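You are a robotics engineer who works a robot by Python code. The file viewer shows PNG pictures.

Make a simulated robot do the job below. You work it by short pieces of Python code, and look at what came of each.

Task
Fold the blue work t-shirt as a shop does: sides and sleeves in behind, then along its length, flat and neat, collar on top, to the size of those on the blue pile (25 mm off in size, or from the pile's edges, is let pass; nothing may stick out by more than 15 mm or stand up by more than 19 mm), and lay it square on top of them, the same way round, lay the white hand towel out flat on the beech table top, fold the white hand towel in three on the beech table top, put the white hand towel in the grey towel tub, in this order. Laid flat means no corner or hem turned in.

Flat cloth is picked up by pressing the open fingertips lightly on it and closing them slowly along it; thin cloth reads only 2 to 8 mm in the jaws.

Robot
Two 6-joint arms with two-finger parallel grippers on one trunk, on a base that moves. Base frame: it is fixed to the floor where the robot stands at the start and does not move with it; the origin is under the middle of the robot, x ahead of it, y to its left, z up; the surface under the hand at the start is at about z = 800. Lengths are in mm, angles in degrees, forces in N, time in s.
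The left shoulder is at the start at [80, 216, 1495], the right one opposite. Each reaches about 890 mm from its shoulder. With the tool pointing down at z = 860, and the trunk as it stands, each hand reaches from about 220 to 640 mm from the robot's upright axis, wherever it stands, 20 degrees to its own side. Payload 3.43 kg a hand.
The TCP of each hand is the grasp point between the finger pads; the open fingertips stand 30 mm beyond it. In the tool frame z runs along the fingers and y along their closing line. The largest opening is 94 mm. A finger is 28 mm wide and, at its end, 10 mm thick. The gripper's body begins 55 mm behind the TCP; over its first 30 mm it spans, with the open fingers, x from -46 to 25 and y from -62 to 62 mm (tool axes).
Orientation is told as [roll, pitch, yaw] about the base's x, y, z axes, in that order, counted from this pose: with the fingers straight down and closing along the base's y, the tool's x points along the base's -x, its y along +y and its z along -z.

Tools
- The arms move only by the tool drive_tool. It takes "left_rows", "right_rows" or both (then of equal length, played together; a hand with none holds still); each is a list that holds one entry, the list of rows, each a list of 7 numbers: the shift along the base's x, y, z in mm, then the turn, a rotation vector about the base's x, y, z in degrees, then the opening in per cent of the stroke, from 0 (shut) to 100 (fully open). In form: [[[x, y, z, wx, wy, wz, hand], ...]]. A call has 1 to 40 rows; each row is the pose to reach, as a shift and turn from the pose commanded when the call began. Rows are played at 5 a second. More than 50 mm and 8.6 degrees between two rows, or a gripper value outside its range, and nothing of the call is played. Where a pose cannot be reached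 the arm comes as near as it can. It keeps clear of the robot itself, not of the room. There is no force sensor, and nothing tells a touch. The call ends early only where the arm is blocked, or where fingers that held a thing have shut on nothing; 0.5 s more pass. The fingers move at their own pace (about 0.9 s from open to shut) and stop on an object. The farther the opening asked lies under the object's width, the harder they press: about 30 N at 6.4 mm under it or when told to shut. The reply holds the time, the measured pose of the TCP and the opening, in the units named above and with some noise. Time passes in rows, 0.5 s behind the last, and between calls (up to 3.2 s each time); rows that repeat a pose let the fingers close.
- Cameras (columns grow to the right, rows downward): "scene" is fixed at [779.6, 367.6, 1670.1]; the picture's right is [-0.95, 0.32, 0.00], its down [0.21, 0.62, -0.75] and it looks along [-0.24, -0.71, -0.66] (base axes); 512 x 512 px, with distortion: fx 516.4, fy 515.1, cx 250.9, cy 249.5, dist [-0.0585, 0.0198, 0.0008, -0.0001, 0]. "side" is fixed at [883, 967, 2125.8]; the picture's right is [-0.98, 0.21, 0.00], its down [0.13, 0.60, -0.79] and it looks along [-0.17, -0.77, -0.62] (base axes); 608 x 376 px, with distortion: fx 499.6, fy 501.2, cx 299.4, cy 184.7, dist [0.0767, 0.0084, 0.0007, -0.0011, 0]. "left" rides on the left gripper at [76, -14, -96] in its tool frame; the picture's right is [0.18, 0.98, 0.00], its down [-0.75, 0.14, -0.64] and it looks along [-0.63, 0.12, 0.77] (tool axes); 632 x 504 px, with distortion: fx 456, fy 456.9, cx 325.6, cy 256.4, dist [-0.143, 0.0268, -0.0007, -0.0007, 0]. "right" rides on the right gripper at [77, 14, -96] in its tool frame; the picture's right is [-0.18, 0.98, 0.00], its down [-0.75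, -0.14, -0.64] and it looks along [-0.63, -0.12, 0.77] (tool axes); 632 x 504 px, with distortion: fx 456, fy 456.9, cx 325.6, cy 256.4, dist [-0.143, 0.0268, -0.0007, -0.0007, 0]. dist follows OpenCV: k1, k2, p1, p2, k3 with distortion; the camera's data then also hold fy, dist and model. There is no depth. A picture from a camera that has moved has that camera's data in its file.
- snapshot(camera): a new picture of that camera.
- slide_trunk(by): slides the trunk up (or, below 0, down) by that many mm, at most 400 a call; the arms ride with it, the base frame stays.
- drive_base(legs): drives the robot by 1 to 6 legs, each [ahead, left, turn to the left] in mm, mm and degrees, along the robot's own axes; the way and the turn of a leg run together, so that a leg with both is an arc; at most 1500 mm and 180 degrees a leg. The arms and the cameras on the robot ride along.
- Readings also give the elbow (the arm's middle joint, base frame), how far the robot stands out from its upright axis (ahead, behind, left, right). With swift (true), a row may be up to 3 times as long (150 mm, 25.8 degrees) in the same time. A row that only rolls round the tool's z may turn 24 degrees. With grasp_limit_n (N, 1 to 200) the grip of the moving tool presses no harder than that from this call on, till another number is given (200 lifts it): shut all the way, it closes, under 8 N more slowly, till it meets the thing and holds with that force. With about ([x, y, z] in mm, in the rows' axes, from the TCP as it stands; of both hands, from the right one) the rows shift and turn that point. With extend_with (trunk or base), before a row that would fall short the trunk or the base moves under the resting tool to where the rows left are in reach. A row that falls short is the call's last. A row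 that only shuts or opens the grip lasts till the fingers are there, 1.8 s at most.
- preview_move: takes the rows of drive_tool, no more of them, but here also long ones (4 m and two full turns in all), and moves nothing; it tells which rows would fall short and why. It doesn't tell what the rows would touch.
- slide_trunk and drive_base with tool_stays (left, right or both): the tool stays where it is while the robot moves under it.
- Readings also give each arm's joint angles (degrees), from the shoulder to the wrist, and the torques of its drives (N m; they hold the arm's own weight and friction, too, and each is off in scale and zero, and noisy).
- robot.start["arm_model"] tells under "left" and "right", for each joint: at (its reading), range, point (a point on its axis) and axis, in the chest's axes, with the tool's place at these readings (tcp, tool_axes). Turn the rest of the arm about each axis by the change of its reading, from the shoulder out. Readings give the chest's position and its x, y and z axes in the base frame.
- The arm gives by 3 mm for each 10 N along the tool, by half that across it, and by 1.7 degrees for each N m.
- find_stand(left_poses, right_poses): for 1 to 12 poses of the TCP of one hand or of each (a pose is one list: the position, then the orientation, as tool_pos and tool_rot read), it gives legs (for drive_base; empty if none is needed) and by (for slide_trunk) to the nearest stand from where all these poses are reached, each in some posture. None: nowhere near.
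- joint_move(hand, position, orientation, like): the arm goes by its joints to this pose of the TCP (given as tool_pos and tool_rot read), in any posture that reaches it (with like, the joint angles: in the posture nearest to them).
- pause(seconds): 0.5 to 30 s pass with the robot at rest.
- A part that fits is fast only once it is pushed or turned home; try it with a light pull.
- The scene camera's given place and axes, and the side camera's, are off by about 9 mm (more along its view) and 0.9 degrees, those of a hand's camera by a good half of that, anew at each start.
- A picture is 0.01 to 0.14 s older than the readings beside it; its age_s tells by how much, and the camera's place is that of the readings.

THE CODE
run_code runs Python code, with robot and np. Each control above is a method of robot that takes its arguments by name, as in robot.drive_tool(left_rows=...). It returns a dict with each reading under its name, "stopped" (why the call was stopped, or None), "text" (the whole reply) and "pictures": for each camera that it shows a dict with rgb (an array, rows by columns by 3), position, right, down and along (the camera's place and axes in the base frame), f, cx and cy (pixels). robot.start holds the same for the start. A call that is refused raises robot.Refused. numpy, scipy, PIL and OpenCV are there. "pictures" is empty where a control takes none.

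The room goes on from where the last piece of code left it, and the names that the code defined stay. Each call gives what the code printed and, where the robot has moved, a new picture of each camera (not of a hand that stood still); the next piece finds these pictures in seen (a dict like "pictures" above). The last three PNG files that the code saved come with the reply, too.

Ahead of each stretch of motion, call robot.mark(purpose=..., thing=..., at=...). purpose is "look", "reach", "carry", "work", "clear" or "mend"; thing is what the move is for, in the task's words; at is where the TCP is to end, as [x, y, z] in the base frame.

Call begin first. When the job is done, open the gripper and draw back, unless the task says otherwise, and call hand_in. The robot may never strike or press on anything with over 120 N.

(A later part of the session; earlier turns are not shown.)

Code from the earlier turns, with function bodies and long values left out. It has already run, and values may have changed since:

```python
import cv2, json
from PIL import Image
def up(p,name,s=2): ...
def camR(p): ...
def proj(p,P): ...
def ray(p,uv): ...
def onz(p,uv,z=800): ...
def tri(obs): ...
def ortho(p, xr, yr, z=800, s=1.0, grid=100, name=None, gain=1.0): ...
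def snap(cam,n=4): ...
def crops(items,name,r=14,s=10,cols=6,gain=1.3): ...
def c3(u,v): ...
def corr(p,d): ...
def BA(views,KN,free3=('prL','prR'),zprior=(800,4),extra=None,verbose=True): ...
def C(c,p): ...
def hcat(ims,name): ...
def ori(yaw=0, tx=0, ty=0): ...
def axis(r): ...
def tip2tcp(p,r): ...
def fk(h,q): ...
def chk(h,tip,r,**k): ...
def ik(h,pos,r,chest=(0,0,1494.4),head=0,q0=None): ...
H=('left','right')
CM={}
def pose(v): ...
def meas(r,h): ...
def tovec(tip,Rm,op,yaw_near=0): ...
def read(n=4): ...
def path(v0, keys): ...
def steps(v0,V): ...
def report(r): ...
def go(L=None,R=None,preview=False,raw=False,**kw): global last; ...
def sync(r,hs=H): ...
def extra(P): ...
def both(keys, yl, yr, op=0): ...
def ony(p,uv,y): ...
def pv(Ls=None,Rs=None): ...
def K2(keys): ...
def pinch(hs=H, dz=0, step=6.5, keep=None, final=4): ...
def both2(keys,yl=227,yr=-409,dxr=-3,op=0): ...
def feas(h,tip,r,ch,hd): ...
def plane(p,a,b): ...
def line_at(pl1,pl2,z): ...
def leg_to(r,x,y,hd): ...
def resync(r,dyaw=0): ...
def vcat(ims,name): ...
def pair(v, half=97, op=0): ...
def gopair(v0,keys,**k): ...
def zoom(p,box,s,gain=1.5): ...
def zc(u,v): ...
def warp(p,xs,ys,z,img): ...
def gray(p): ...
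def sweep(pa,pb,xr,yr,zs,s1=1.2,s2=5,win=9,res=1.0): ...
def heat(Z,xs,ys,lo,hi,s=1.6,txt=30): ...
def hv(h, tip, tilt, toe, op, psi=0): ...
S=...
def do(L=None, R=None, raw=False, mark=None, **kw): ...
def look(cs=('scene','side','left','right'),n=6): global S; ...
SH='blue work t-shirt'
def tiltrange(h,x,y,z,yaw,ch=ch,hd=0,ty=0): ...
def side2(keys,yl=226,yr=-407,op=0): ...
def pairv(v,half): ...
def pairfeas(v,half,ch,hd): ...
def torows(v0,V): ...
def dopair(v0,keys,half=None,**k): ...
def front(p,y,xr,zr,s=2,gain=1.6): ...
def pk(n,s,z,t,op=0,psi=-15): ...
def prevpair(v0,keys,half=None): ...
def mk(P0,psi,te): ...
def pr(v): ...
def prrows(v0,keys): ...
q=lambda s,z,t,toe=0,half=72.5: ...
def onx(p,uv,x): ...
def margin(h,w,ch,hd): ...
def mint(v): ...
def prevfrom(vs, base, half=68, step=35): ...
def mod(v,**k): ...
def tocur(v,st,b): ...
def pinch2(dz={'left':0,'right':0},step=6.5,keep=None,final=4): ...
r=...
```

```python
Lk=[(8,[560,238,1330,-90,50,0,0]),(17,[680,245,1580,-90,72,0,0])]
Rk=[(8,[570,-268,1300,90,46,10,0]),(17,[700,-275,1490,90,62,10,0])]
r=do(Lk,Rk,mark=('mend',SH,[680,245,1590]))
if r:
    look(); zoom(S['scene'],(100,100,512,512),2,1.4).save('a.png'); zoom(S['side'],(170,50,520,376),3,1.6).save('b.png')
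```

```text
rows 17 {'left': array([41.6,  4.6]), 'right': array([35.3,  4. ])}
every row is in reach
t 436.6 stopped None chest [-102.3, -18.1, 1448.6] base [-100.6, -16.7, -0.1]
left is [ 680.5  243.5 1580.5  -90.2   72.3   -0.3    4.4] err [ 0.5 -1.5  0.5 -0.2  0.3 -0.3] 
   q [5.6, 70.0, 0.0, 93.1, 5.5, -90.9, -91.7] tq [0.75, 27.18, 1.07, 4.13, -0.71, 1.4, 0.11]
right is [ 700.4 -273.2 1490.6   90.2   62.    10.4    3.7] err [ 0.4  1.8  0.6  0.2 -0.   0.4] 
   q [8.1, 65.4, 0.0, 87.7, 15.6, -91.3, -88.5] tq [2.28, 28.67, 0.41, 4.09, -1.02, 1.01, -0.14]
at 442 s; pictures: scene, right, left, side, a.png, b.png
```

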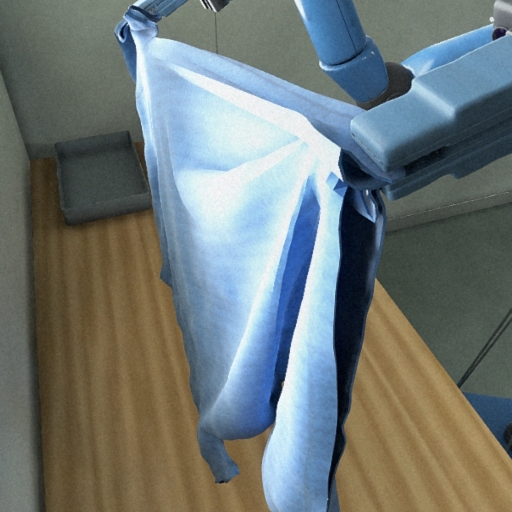

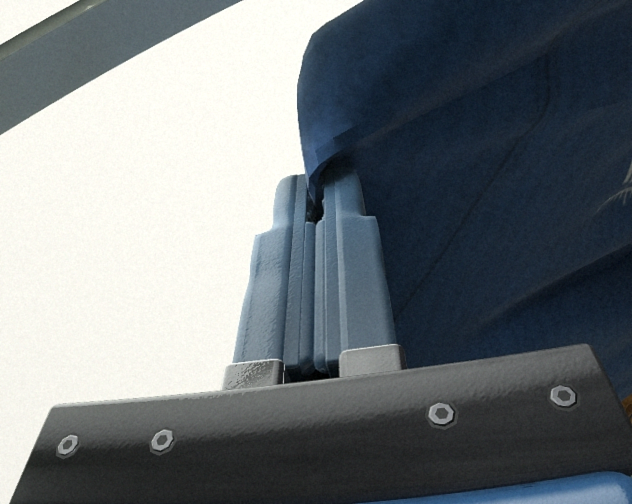

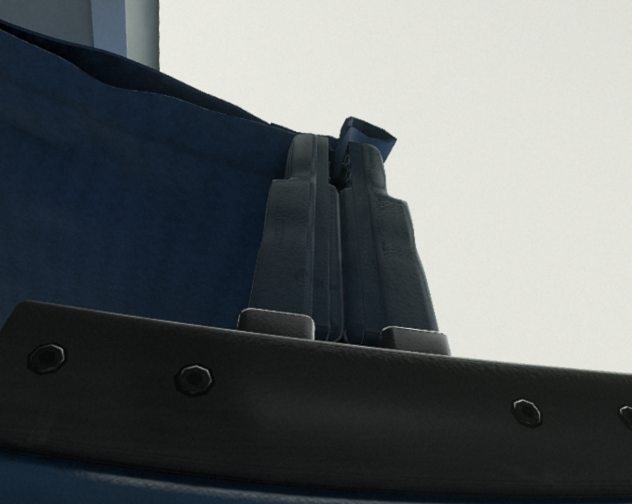

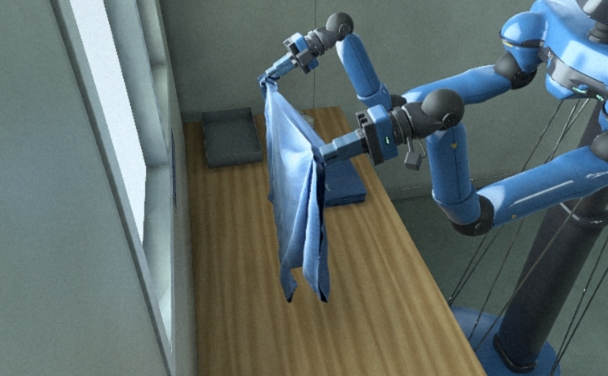

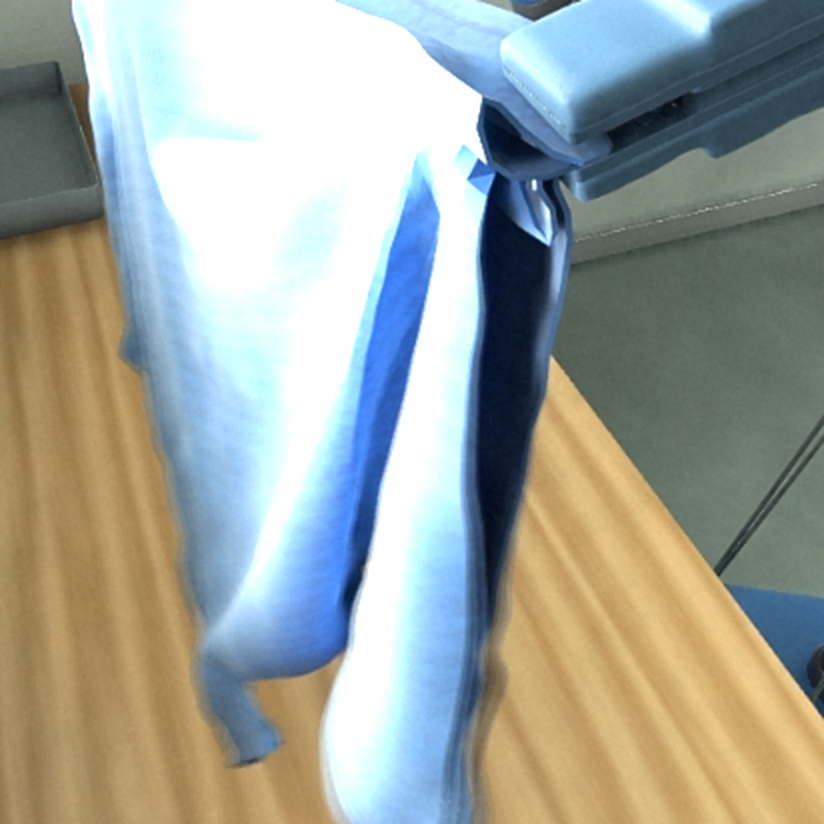

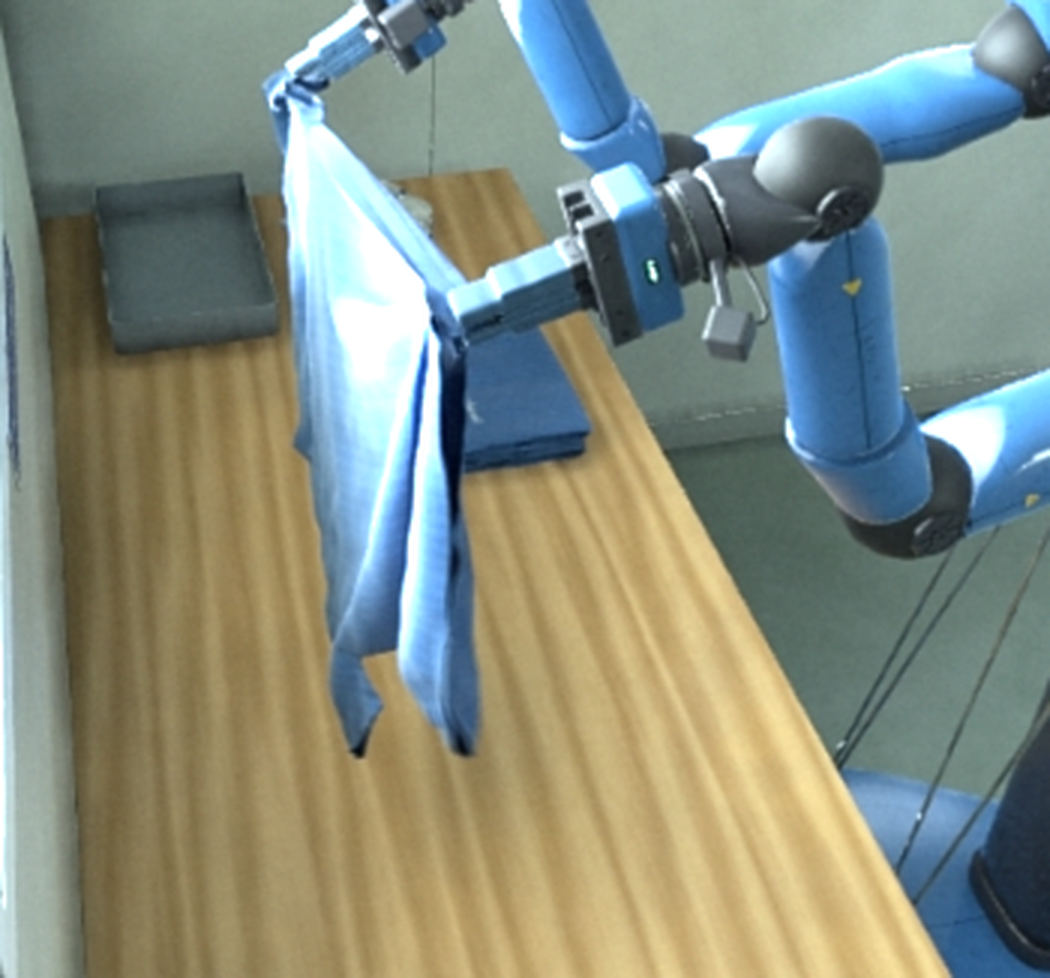

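```python
look(('scene','side'),4)
A=zoom(S['scene'],(100,180,420,512),3,1.1); B=zoom(S['side'],(240,170,360,320),7,1.3); hcat([A,B],'a.png')
A=ortho  # placeholder
def sidev(p,x,yr,zr,s=1.2,gain=1.3):
    ys=np.arange(yr[1],yr[0],-1/s); zs=np.arange(zr[1],zr[0],-1/s); Z,Y=np.meshgrid(zs,ys,indexing='ij')
    uv=proj(p,np.stack([np.full_like(Y,x),Y,Z],-1)).astype(np.float32); im=cv2.remap(p['rgb'],uv[...,0],uv[...,1],cv2.INTER_CUBIC)
    return Image.fromarray(np.clip(im*gain,0,255).astype(np.uint8))
print(tri([(S['scene'],(220,483)),(S['side'],(289,301))]))
print(tri([(S['scene'],(162,280)),(S['side'],(268.5,197))]))
print(tri([(S['scene'],(235,439)),(S['side'],(296,267))]))
for z in (1000,1050,1100,1150,1200): print(onz(S['side'],(324,301),z).round())
```

```text
(array([719.7,  65.3, 946.8]), [array([ 0.6, -0.1]), array([-0.3, -0. ])])
(array([ 733.6, -153.3, 1161.3]), [array([-0.5, -0.1]), array([0.2, 0. ])])
(array([ 704.2,   99.9, 1125.9]), [array([ 0.1, -0. ]), array([-0., -0.])])
[[ 631.  127. 1000.]]
[[ 643.  165. 1050.]]
[[ 654.  202. 1100.]]
[[ 665.  240. 1150.]]
[[ 676.  277. 1200.]]
at 444 s; pictures: a.png
```

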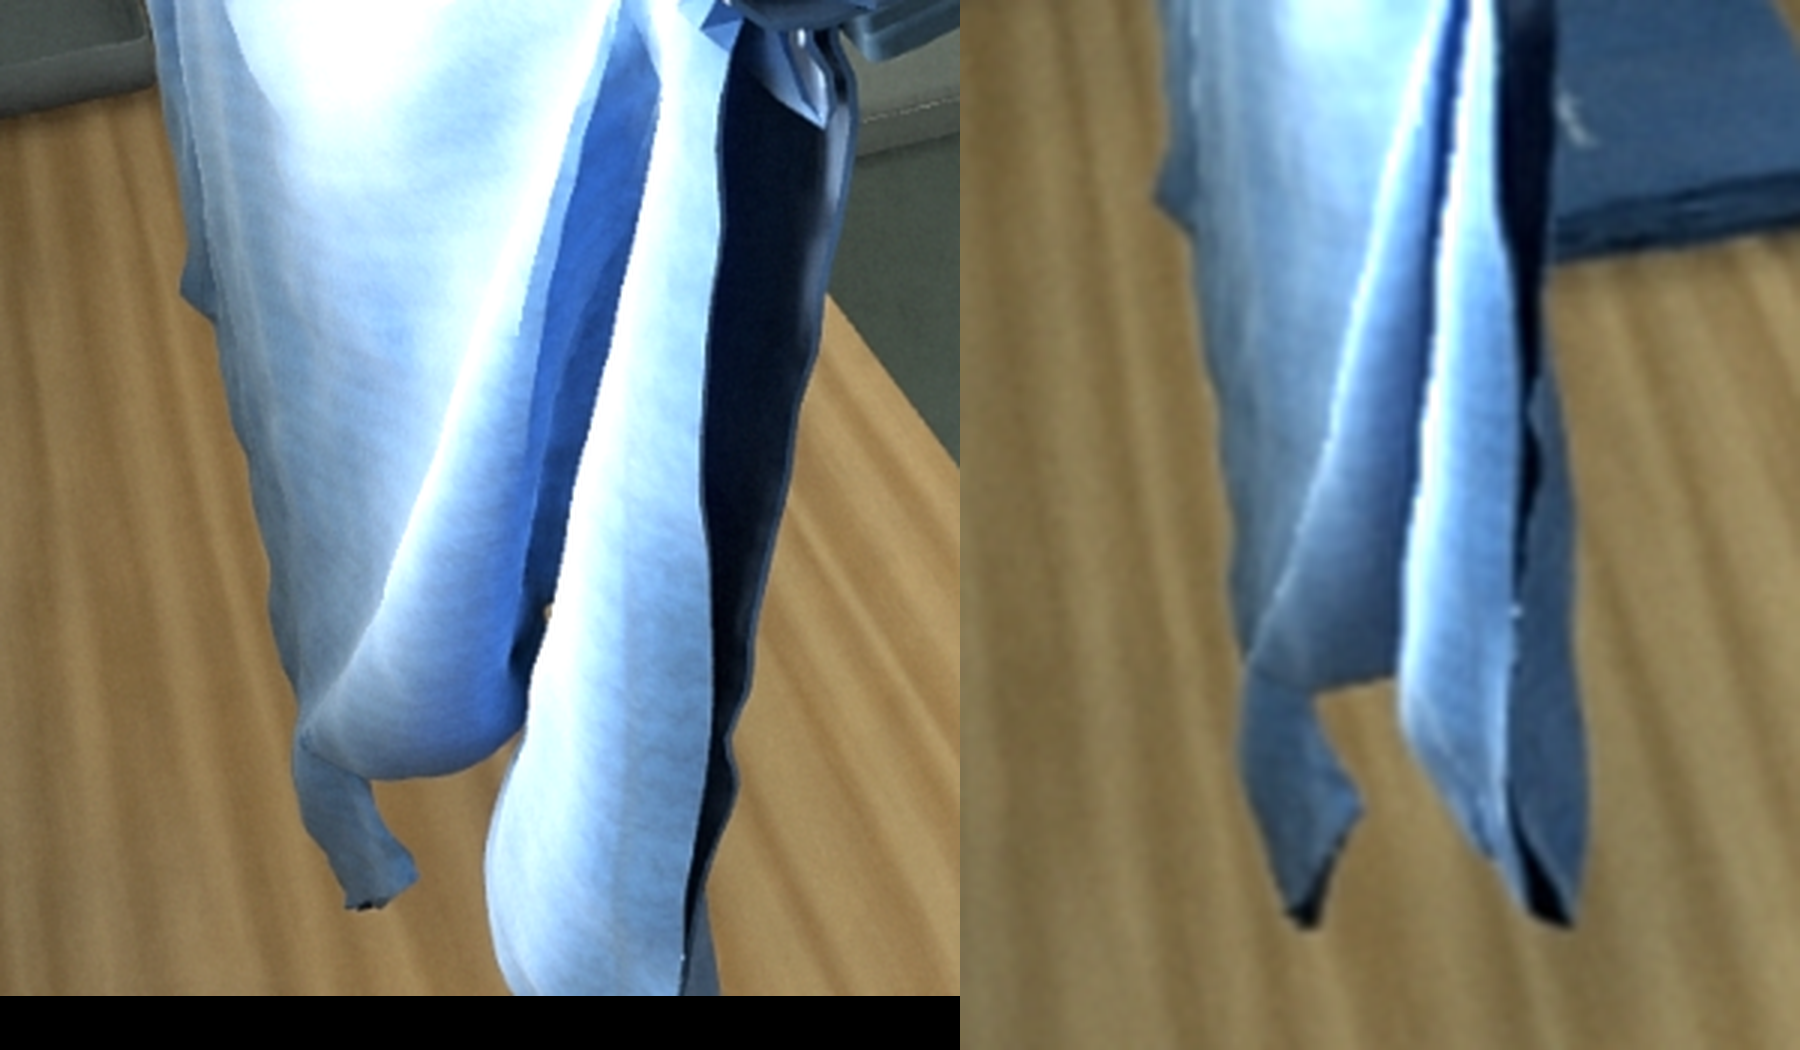

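```python
Lk=[(6,[700,228,1470,-90,66,0,0]),(13,[790,205,1390,-90,64,0,0])]
Rk=[(6,[725,-275,1500,90,64,10,0]),(13,[800,-283,1500,90,68,10,0])]
r=do(Lk,Rk,mark=('mend',SH,[790,205,1400]))
if r:
    look(('scene','side'),1); look(('scene','side'),3)
    A=zoom(S['scene'],(0,60,330,512),2,1.1); B=zoom(S['side'],(190,50,360,376),3,1.3); hcat([A,B],'a.png')
```

```text
rows 13 {'left': array([24.5,  1.4]), 'right': array([14.5,  0.8])}
every row is in reach
t 447.7 stopped None chest [-102.3, -18.2, 1448.6] base [-100.6, -16.7, -0.1]
left is [ 789.9  205.3 1389.6  -90.1   64.3    0.1    4.4] err [-0.1  0.3 -0.4 -0.1  0.3  0.1] 
   q [0.7, 61.9, 0.0, 69.3, 0.7, -66.9, -90.6] tq [-1.35, 28.32, 1.14, 6.83, -0.26, 1.07, 0.13]
right is [ 800.3 -282.9 1499.7   90.1   67.8   10.1    3.7] err [ 0.3  0.1 -0.3  0.1 -0.2  0.1] 
   q [7.6, 74.8, 0.0, 59.8, 16.2, -67.6, -94.0] tq [0.49, 33.97, 0.22, 5.85, 0.05, 1.21, -0.13]
at 450 s; pictures: scene, right, left, side, a.png
```

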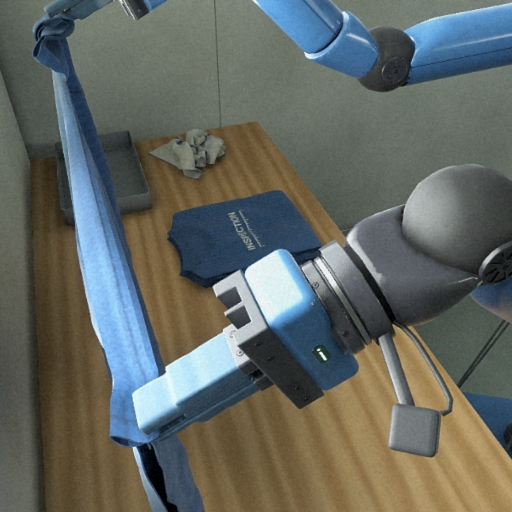

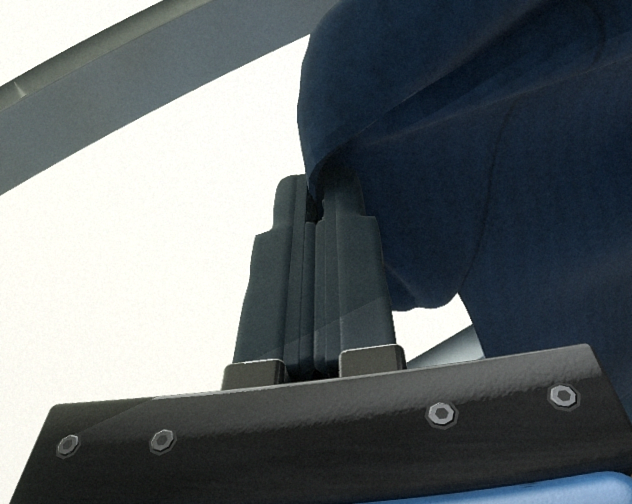

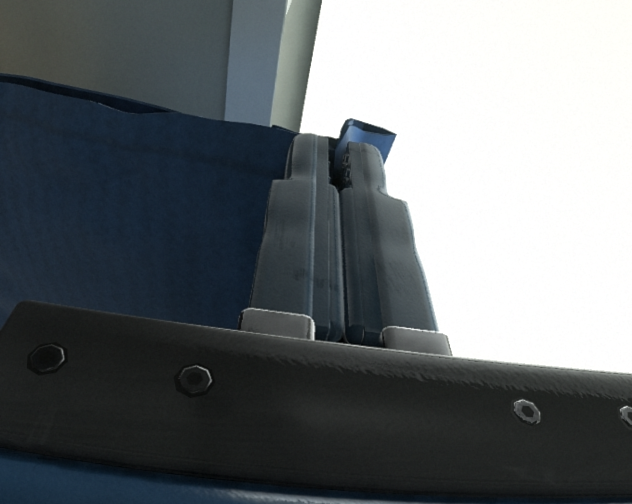

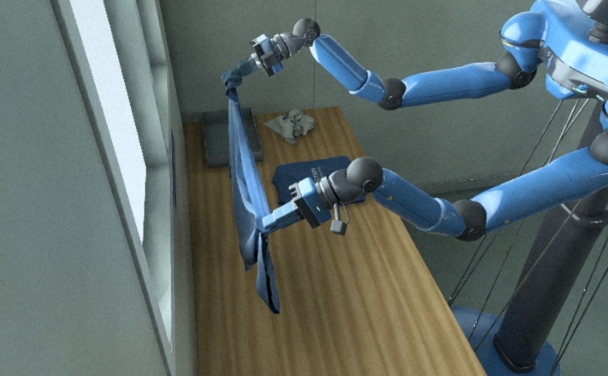

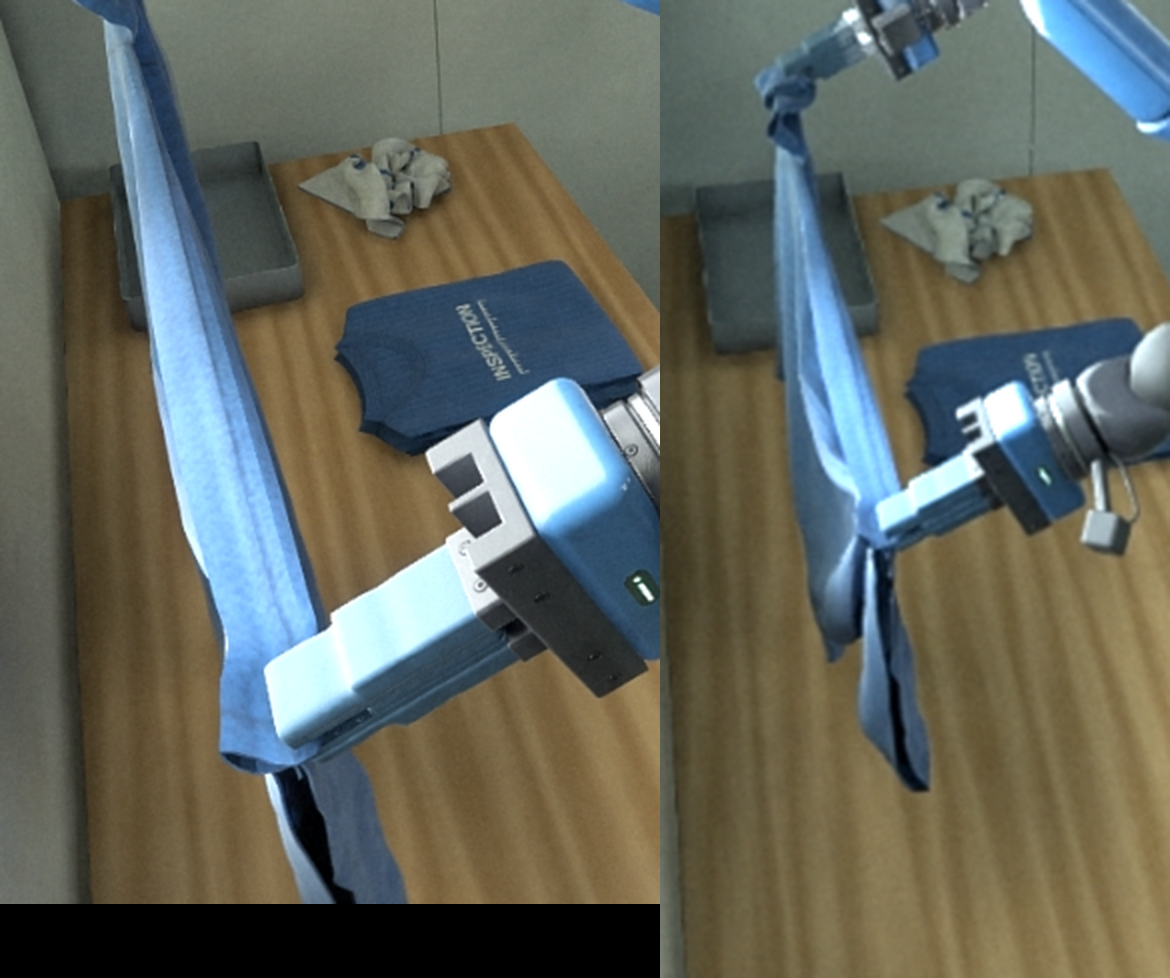

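```python
print([onx(S['side'],(248,270),x).round() for x in (810,830,850)],[onx(S['side'],(277,313),x).round() for x in (740,760,780)])
Lk=[(3,[778,205,1340,-90,61,0,0]),(7,[680,205,1225,-90,50,0,0]),(14,[480,205,1030,-90,26,0,0])]
Rk=[(3,[788,-283,1450,90,65,10,0]),(7,[680,-283,1335,90,54,10,0]),(14,[470,-283,1140,90,36,10,0])]
r=do(Lk,Rk,mark=('mend',SH,[480,205,1055]))
if r:
    look(n=3)
    A=ortho(S['side'],(350,950),(-480,340),z=806,s=1.3,gain=1.4,name='a.png')
```

```text
[array([[ 810., -245.,  758.]]), array([[ 830.,  106., 1152.]]), array([[ 850.,  457., 1546.]])] [array([[740., -47., 750.]]), array([[760.,  99., 947.]]), array([[ 780.,  245., 1144.]])]
steps too long left 50.6 4.6
at 450 s; pictures: none, as the robot has not moved
```

```python
Lk=[(3,[778,205,1340,-90,61,0,0]),(8,[680,205,1225,-90,50,0,0]),(17,[480,205,1030,-90,26,0,0])]
Rk=[(3,[788,-283,1450,90,65,10,0]),(8,[680,-283,1335,90,54,10,0]),(17,[470,-283,1140,90,36,10,0])]
r=do(Lk,Rk,mark=('mend',SH,[480,205,1055]))
if r:
    look(n=3)
    A=ortho(S['side'],(350,950),(-480,340),z=806,s=1.3,gain=1.4,name='a.png')
```

```text
rows 17 {'left': array([39.2,  3.6]), 'right': array([40.7,  2.7])}
every row is in reach
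t 454.9 stopped None chest [-102.8, -18.1, 1448.6] base [-100.6, -16.7, -0.1]
left is [ 479.7  205.2 1030.1  -89.8   26.1    0.2    4.2] err [-0.3  0.2  0.1  0.2  0.1  0.2] 
   q [1.0, 12.0, 0.0, 110.5, 0.3, -96.4, -90.8] tq [-1.52, 15.89, 0.99, 6.67, -0.15, 0.46, 0.12]
right is [ 470.5 -282.6 1140.1   90.1   36.    10.4    3.7] err [0.5 0.4 0.1 0.1 0.  0.4] 
   q [14.0, 15.5, 0.0, 124.0, 18.4, -105.1, -93.8] tq [0.08, 17.3, 0.46, 4.44, 0.2, 0.56, -0.06]
at 456 s; pictures: scene, right, left, side, a.png
```

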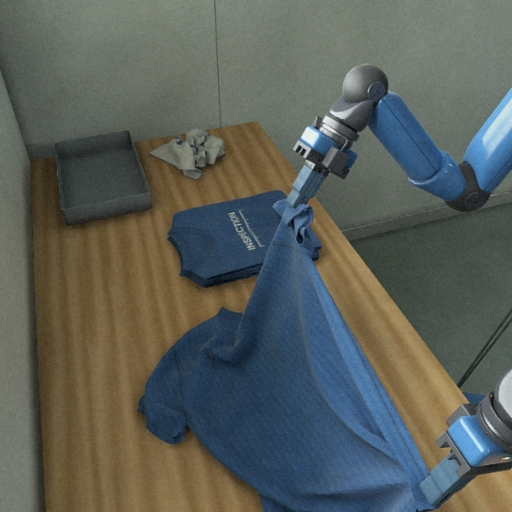

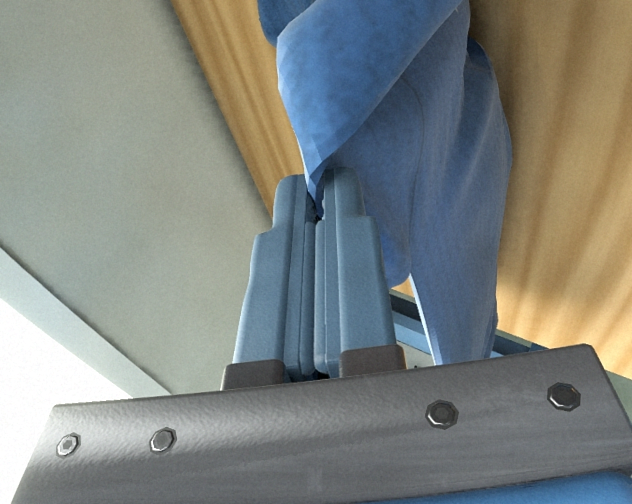

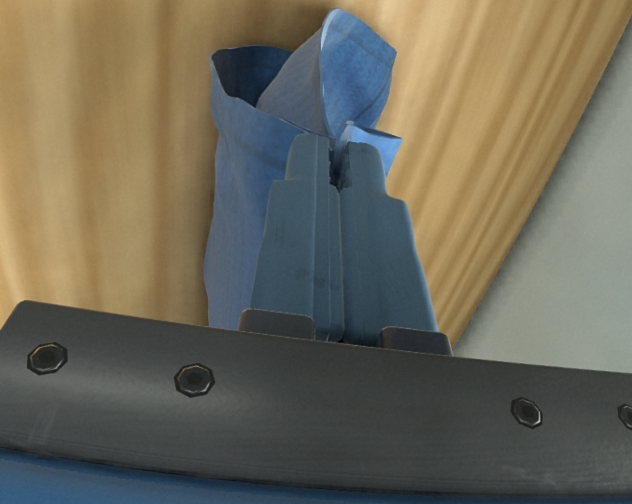

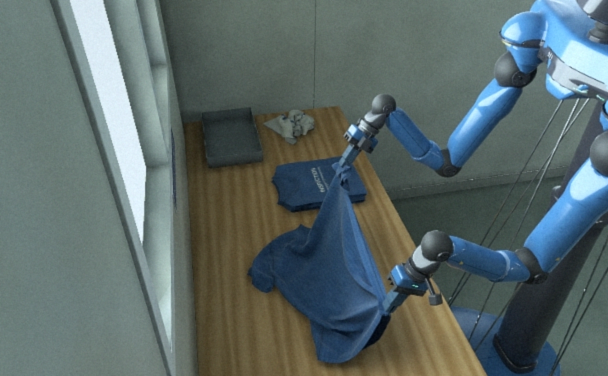

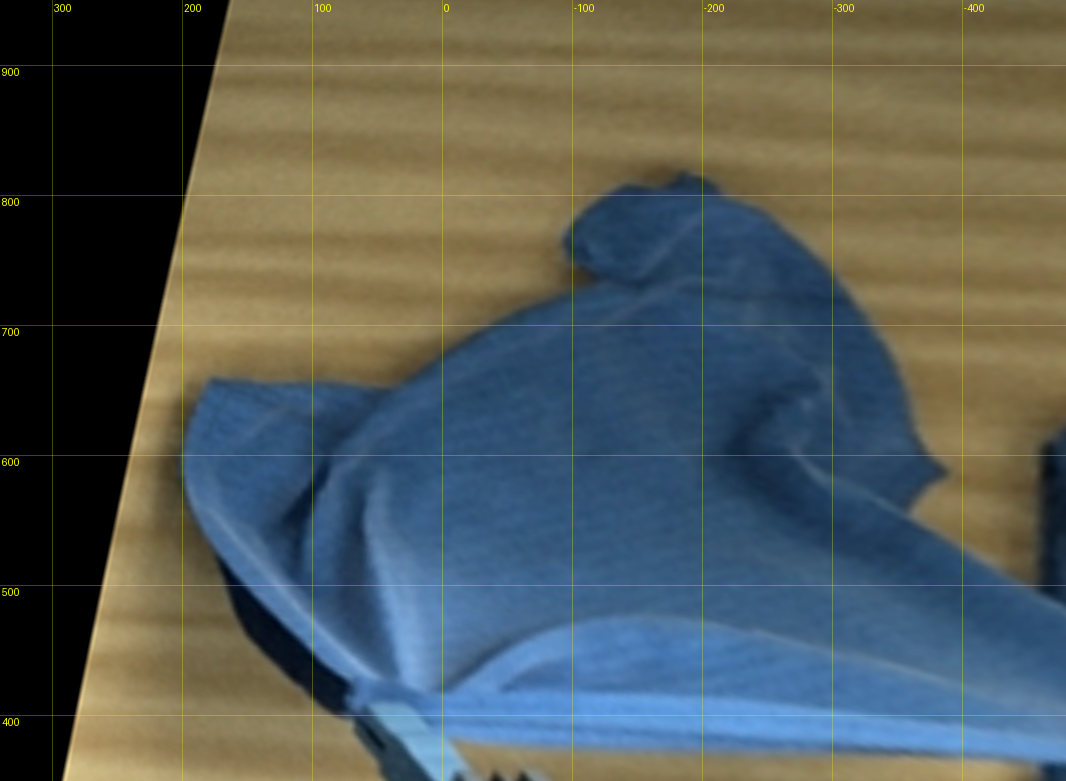

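```python
Lk=[(6,[345,218,905,-90,12,0,0]),(12,[250,228,815,-90,4,0,0])]
Rk=[(6,[315,-270,1020,90,32,10,0]),(12,[200,-262,925,90,24,10,0])]
r=do(Lk,Rk,mark=('mend',SH,[250,228,845]))
if r:
    look(n=4)
    A=ortho(S['side'],(150,900),(-480,340),z=806,s=1.3,gain=1.4,name='a.png')
    B=ortho(S['scene'],(150,900),(-480,340),z=806,s=1.3,gain=1.4,name='b.png')
```

```text
rows 12 {'left': array([39.4,  3.1]), 'right': array([42.9,  1.8])}
right hand would fall short: row 8, 9, 10, 11, 12 (row 8: the arm would meet the robot's body; short by 11.0 mm and 1.0 degrees; no clear posture reaches the last pose from here; it does with the base -100.0 mm ahead and 0.0 to the left; it does with the tool turned by [-14.0, 1.0, -6.0] degrees about the base axes; with extend_with the robot looks for a place from which the rows are in reach)
at 456 s; pictures: scene, side
```

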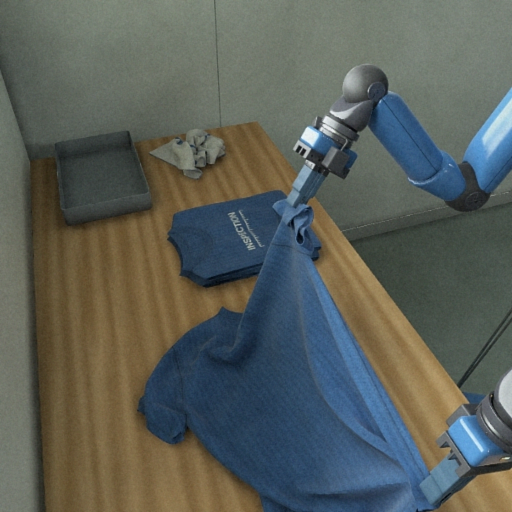

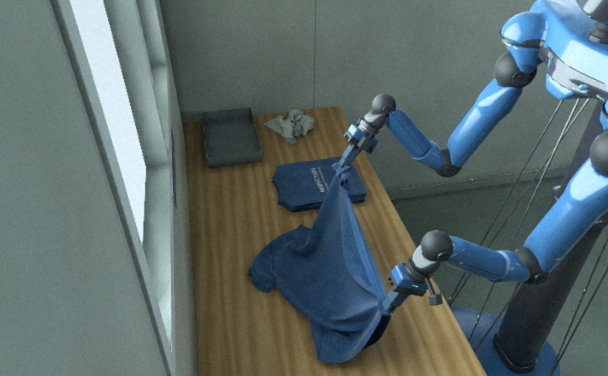

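```python
Lk=[(6,[345,218,905,-90,12,0,0]),(12,[250,228,815,-90,4,0,0])]
for Rk in ([(6,[320,-270,1005,90,20,10,0]),(12,[195,-266,885,90,2,10,0])],[(6,[325,-270,1005,90,20,10,0]),(12,[215,-266,895,90,3,10,0])],[(6,[330,-270,1005,90,20,12,0]),(12,[235,-266,910,90,6,14,0])]):
    r=do(Lk,Rk,mark=('mend',SH,[250,228,845]))
    if r: break
if r:
    look(n=4)
    A=ortho(S['side'],(150,900),(-480,340),z=806,s=1.3,gain=1.4,name='a.png')
    B=ortho(S['scene'],(150,900),(-480,340),z=806,s=1.3,gain=1.4,name='b.png')
```

```text
rows 12 {'left': array([39.4,  3.1]), 'right': array([42.6,  3.9])}
every row is in reach
t 458.4 stopped None chest [-102.8, -18.2, 1448.7] base [-100.6, -16.7, -0.1]
left is [249.9 228.3 815.1 -90.1   4.   -0.1   4.2] err [-0.1  0.3  0.1 -0.1 -0.  -0.1] 
   q [7.0, -15.2, 0.0, 104.7, 0.6, -85.5, -97.1] tq [-1.38, 5.42, 1.08, 6.34, -0.26, -0.21, 0.1]
right is [ 195.2 -265.5  885.2   90.1    2.1   10.3    3.6] err [0.2 0.5 0.2 0.1 0.1 0.3] 
   q [19.4, -21.3, 0.0, 121.3, 10.6, -101.3, -107.5] tq [-0.88, 3.21, 0.15, 5.65, -0.09, -0.09, -0.03]
at 459 s; pictures: scene, right, left, side, a.png, b.png
```

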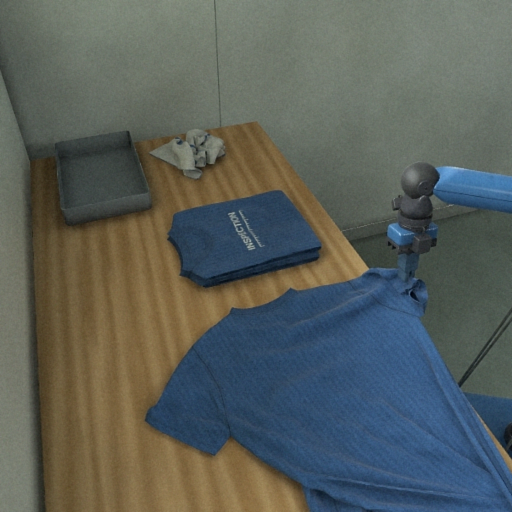

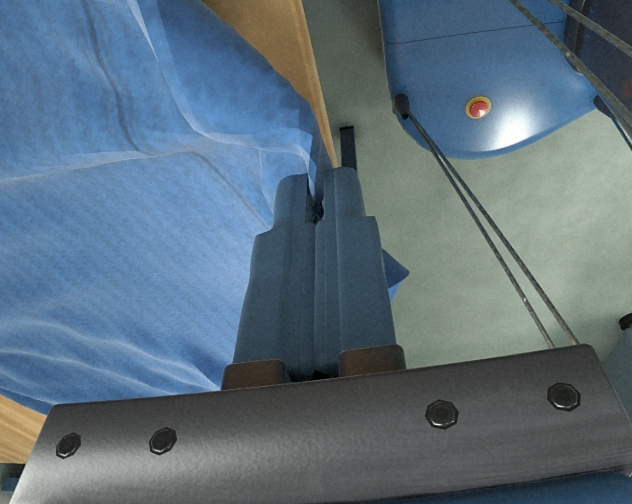

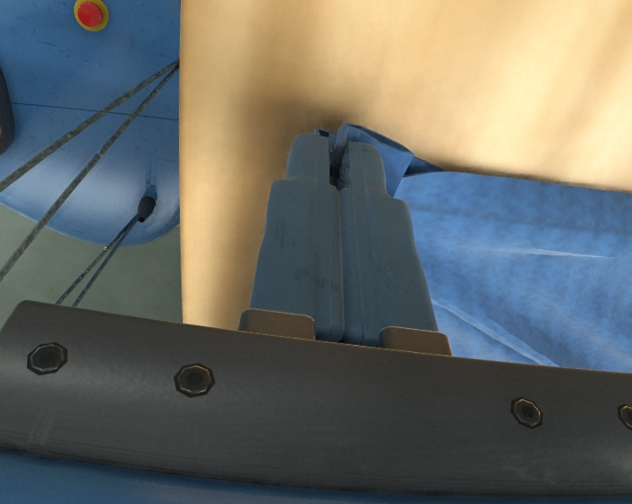

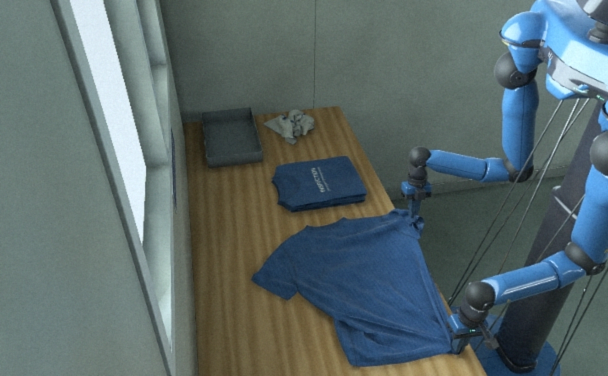

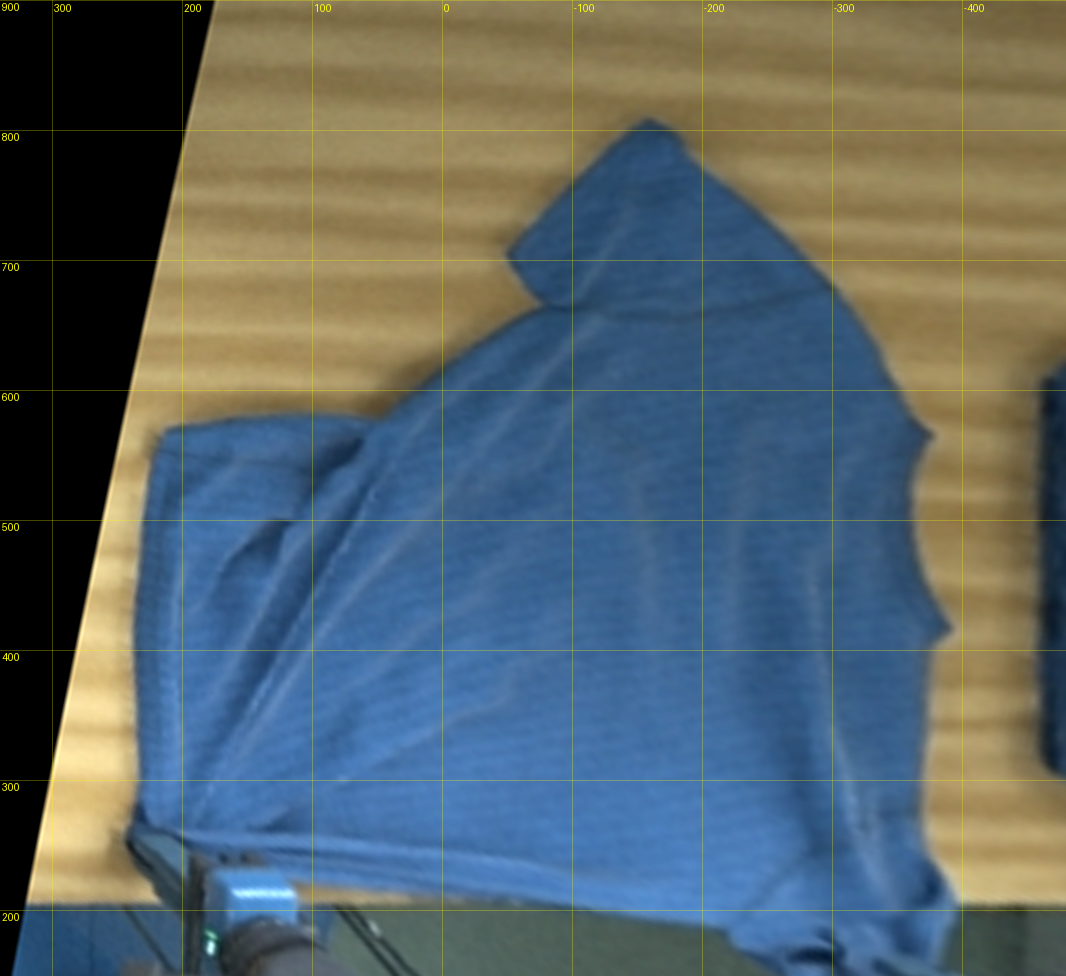

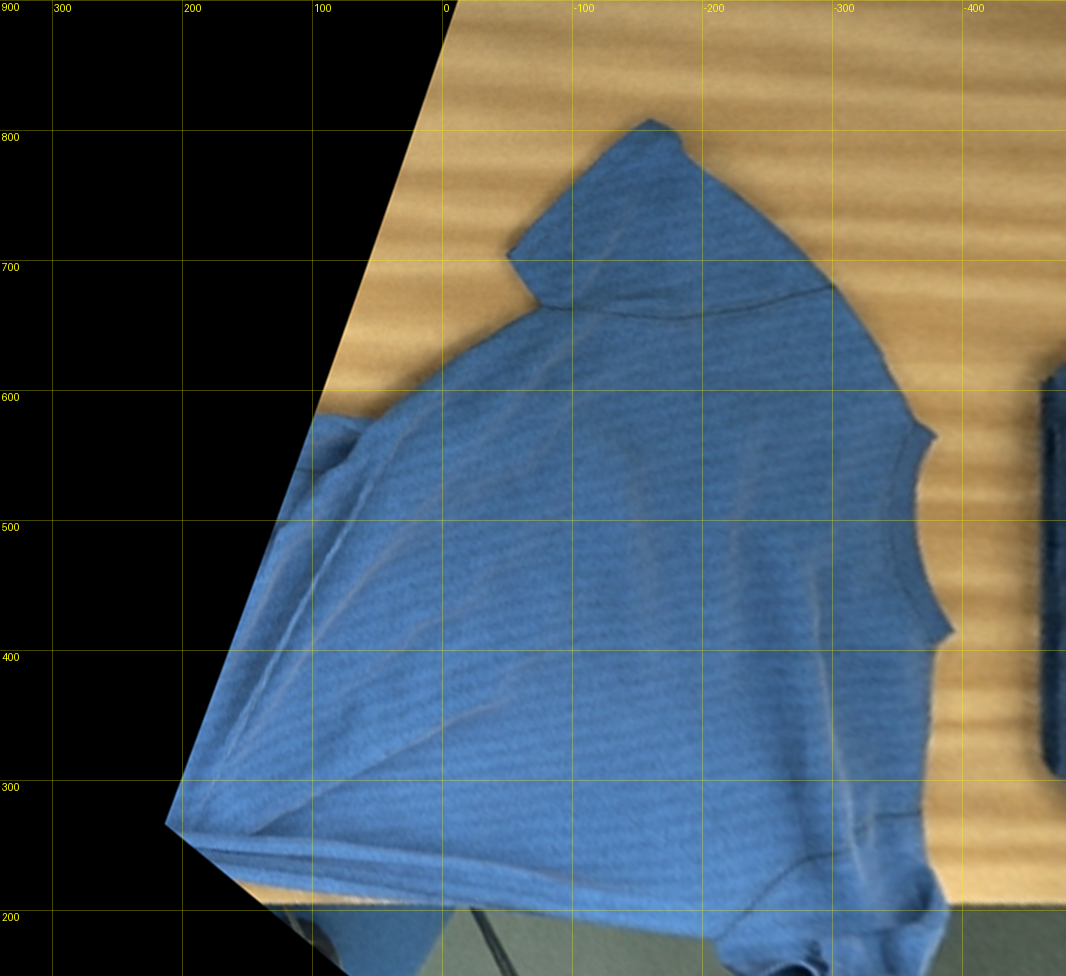

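```python
r=do([(2,[256,228,812,-90,2,0,0]),(5,[254,228,812,-90,0,0,44]),(9,[262,228,868,-90,0,0,44])],None,mark=('mend',SH,[262,228,898]))
if r:
    look(n=8); S0=dict(S)
    A=ortho(S['left'],(180,400),(100,300),z=808,s=4,gain=1.3,grid=20,name='a.png')
    zoom(S['side'],(400,290,500,376),9,1.5).save('b.png')
```

```text
rows 9 {'left': array([19.4,  1.2])}
every row is in reach
t 461.0 stopped None chest [-102.9, -18.1, 1448.6] base [-100.6, -16.7, -0.1]
left is [261.8 228.3 868.3 -90.1   0.4   0.1  44.2] err [-0.2  0.3  0.3 -0.1  0.4  0.1] 
   q [6.1, -11.3, 0.0, 111.0, -0.1, -99.4, -96.2] tq [-1.51, 8.32, 1.19, 6.58, 0.05, -0.01, 0.1]
right is [ 195.5 -265.6  885.6   90.1    2.2   10.2    3.6] err [0.5 0.4 0.6 0.1 0.2 0.2] 
   q [19.3, -21.2, 0.0, 121.4, 10.6, -101.3, -107.4] tq [-0.47, 2.99, 0.09, 5.46, 0.15, -0.13, -0.07]
at 461 s; pictures: scene, left, side, a.png, b.png
```

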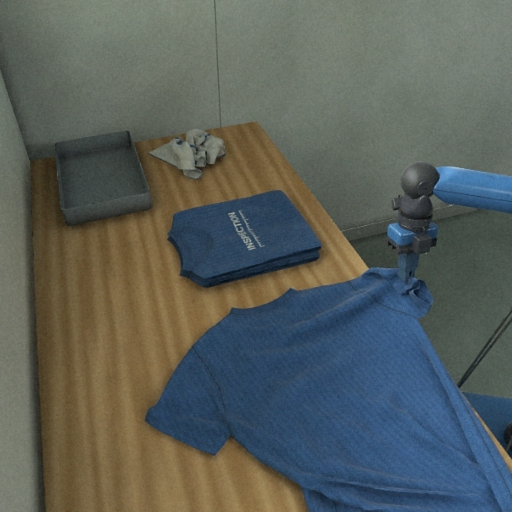

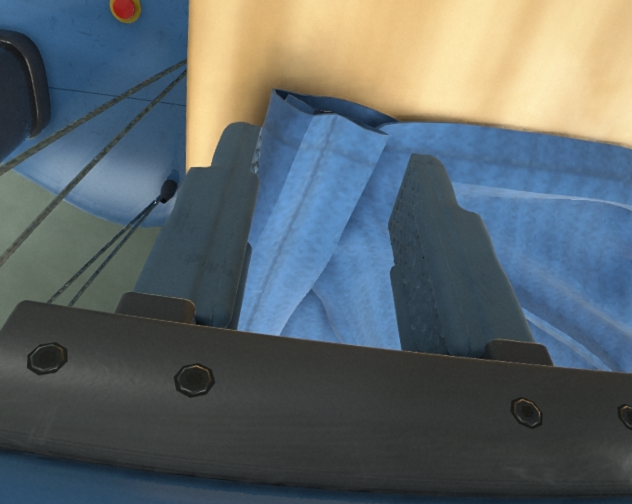

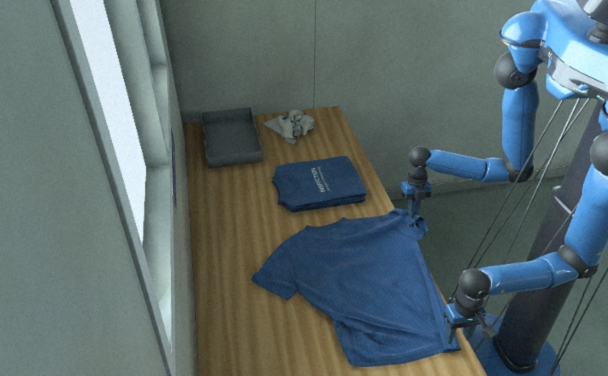

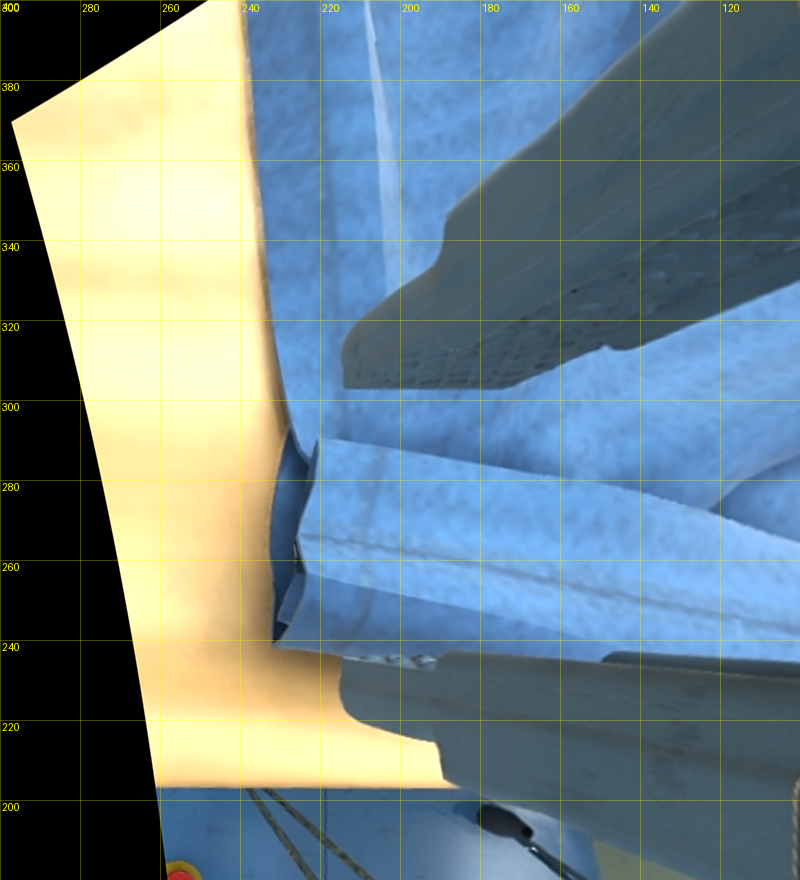

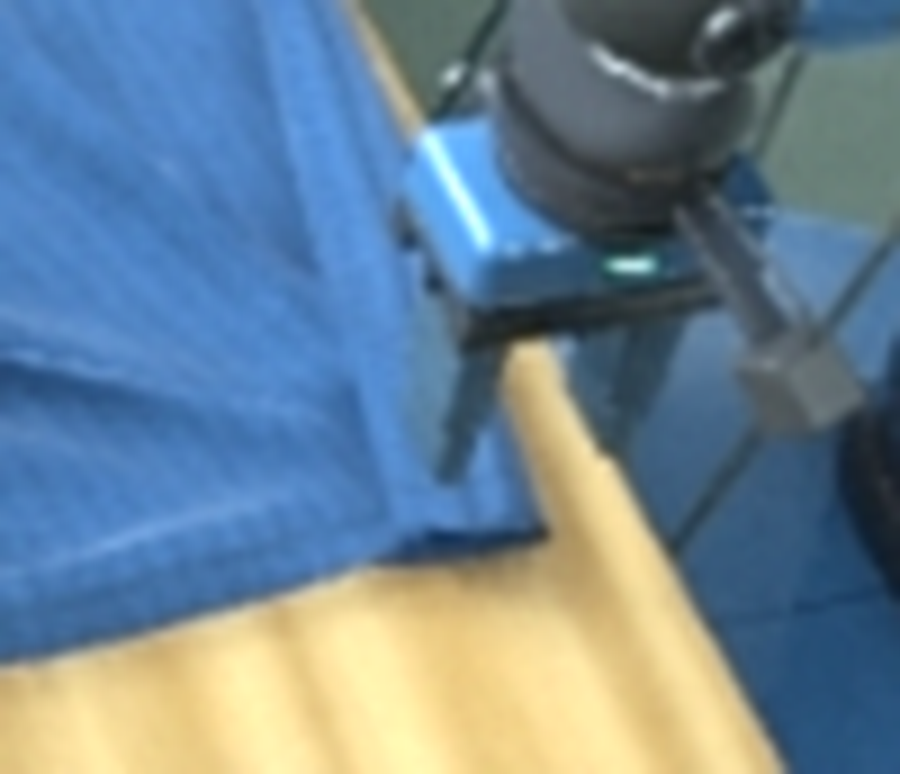

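```python
r=do([(3,[280,207,830,-95,0,0,38]),(6,[280,207,805.5,-96,0,0,38])],None,mark=('mend',SH,[280,207,835]))
if r:
    look(('left',),4); im1=Image.fromarray(S['left']['rgb'])
    r=pinch2({'left':0},keep={'left':(-0.8,0.08)})
    look(('left',),4); hcat([im1,Image.fromarray(S['left']['rgb'])],'a.png')
```

```text
rows 6 {'left': array([20.9,  2.3])}
every row is in reach
t 462.7 stopped None chest [-103.4, -18.3, 1448.8] base [-100.6, -16.7, -0.1]
left is [280.1 207.3 807.2 -95.6  -0.2  -0.2  37.2] err [ 0.1  0.3  1.7  0.4 -0.2 -0.2] 
   q [2.0, -7.8, 0.0, 96.7, 0.1, -89.3, -97.6] tq [-1.69, 8.03, 1.06, 5.1, 0.14, 0.27, 0.09]
right is [ 195.2 -265.7  885.6   90.1    2.2   10.2    3.6] err [0.2 0.3 0.6 0.1 0.2 0.2] 
   q [19.3, -21.2, 0.0, 121.3, 10.6, -101.3, -107.5] tq [-0.37, 3.14, 0.31, 5.33, 0.15, -0.05, -0.1]
t 465.0 stopped None chest [-102.9, -18.4, 1448.6] base [-100.5, -16.7, -0.1]
left is [267.5 208.7 807.  -96.    0.2  -0.    3.9] err [ 1.1  0.3  1.5  0.   0.2 -0. ] 
   q [2.3, -10.0, 0.0, 98.9, 0.1, -88.7, -98.3] tq [-1.91, 5.86, 1.11, 4.89, -0.17, -0.27, 0.13]
right is [ 195.4 -265.8  885.5   90.1    2.2   10.2    3.6] err [0.4 0.2 0.5 0.1 0.2 0.2] 
   q [19.3, -21.2, 0.0, 121.4, 10.6, -101.3, -107.4] tq [-0.43, 2.89, 0.42, 5.63, 0.11, -0.1, -0.08]
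at 465 s; pictures: scene, left, side, a.png
```

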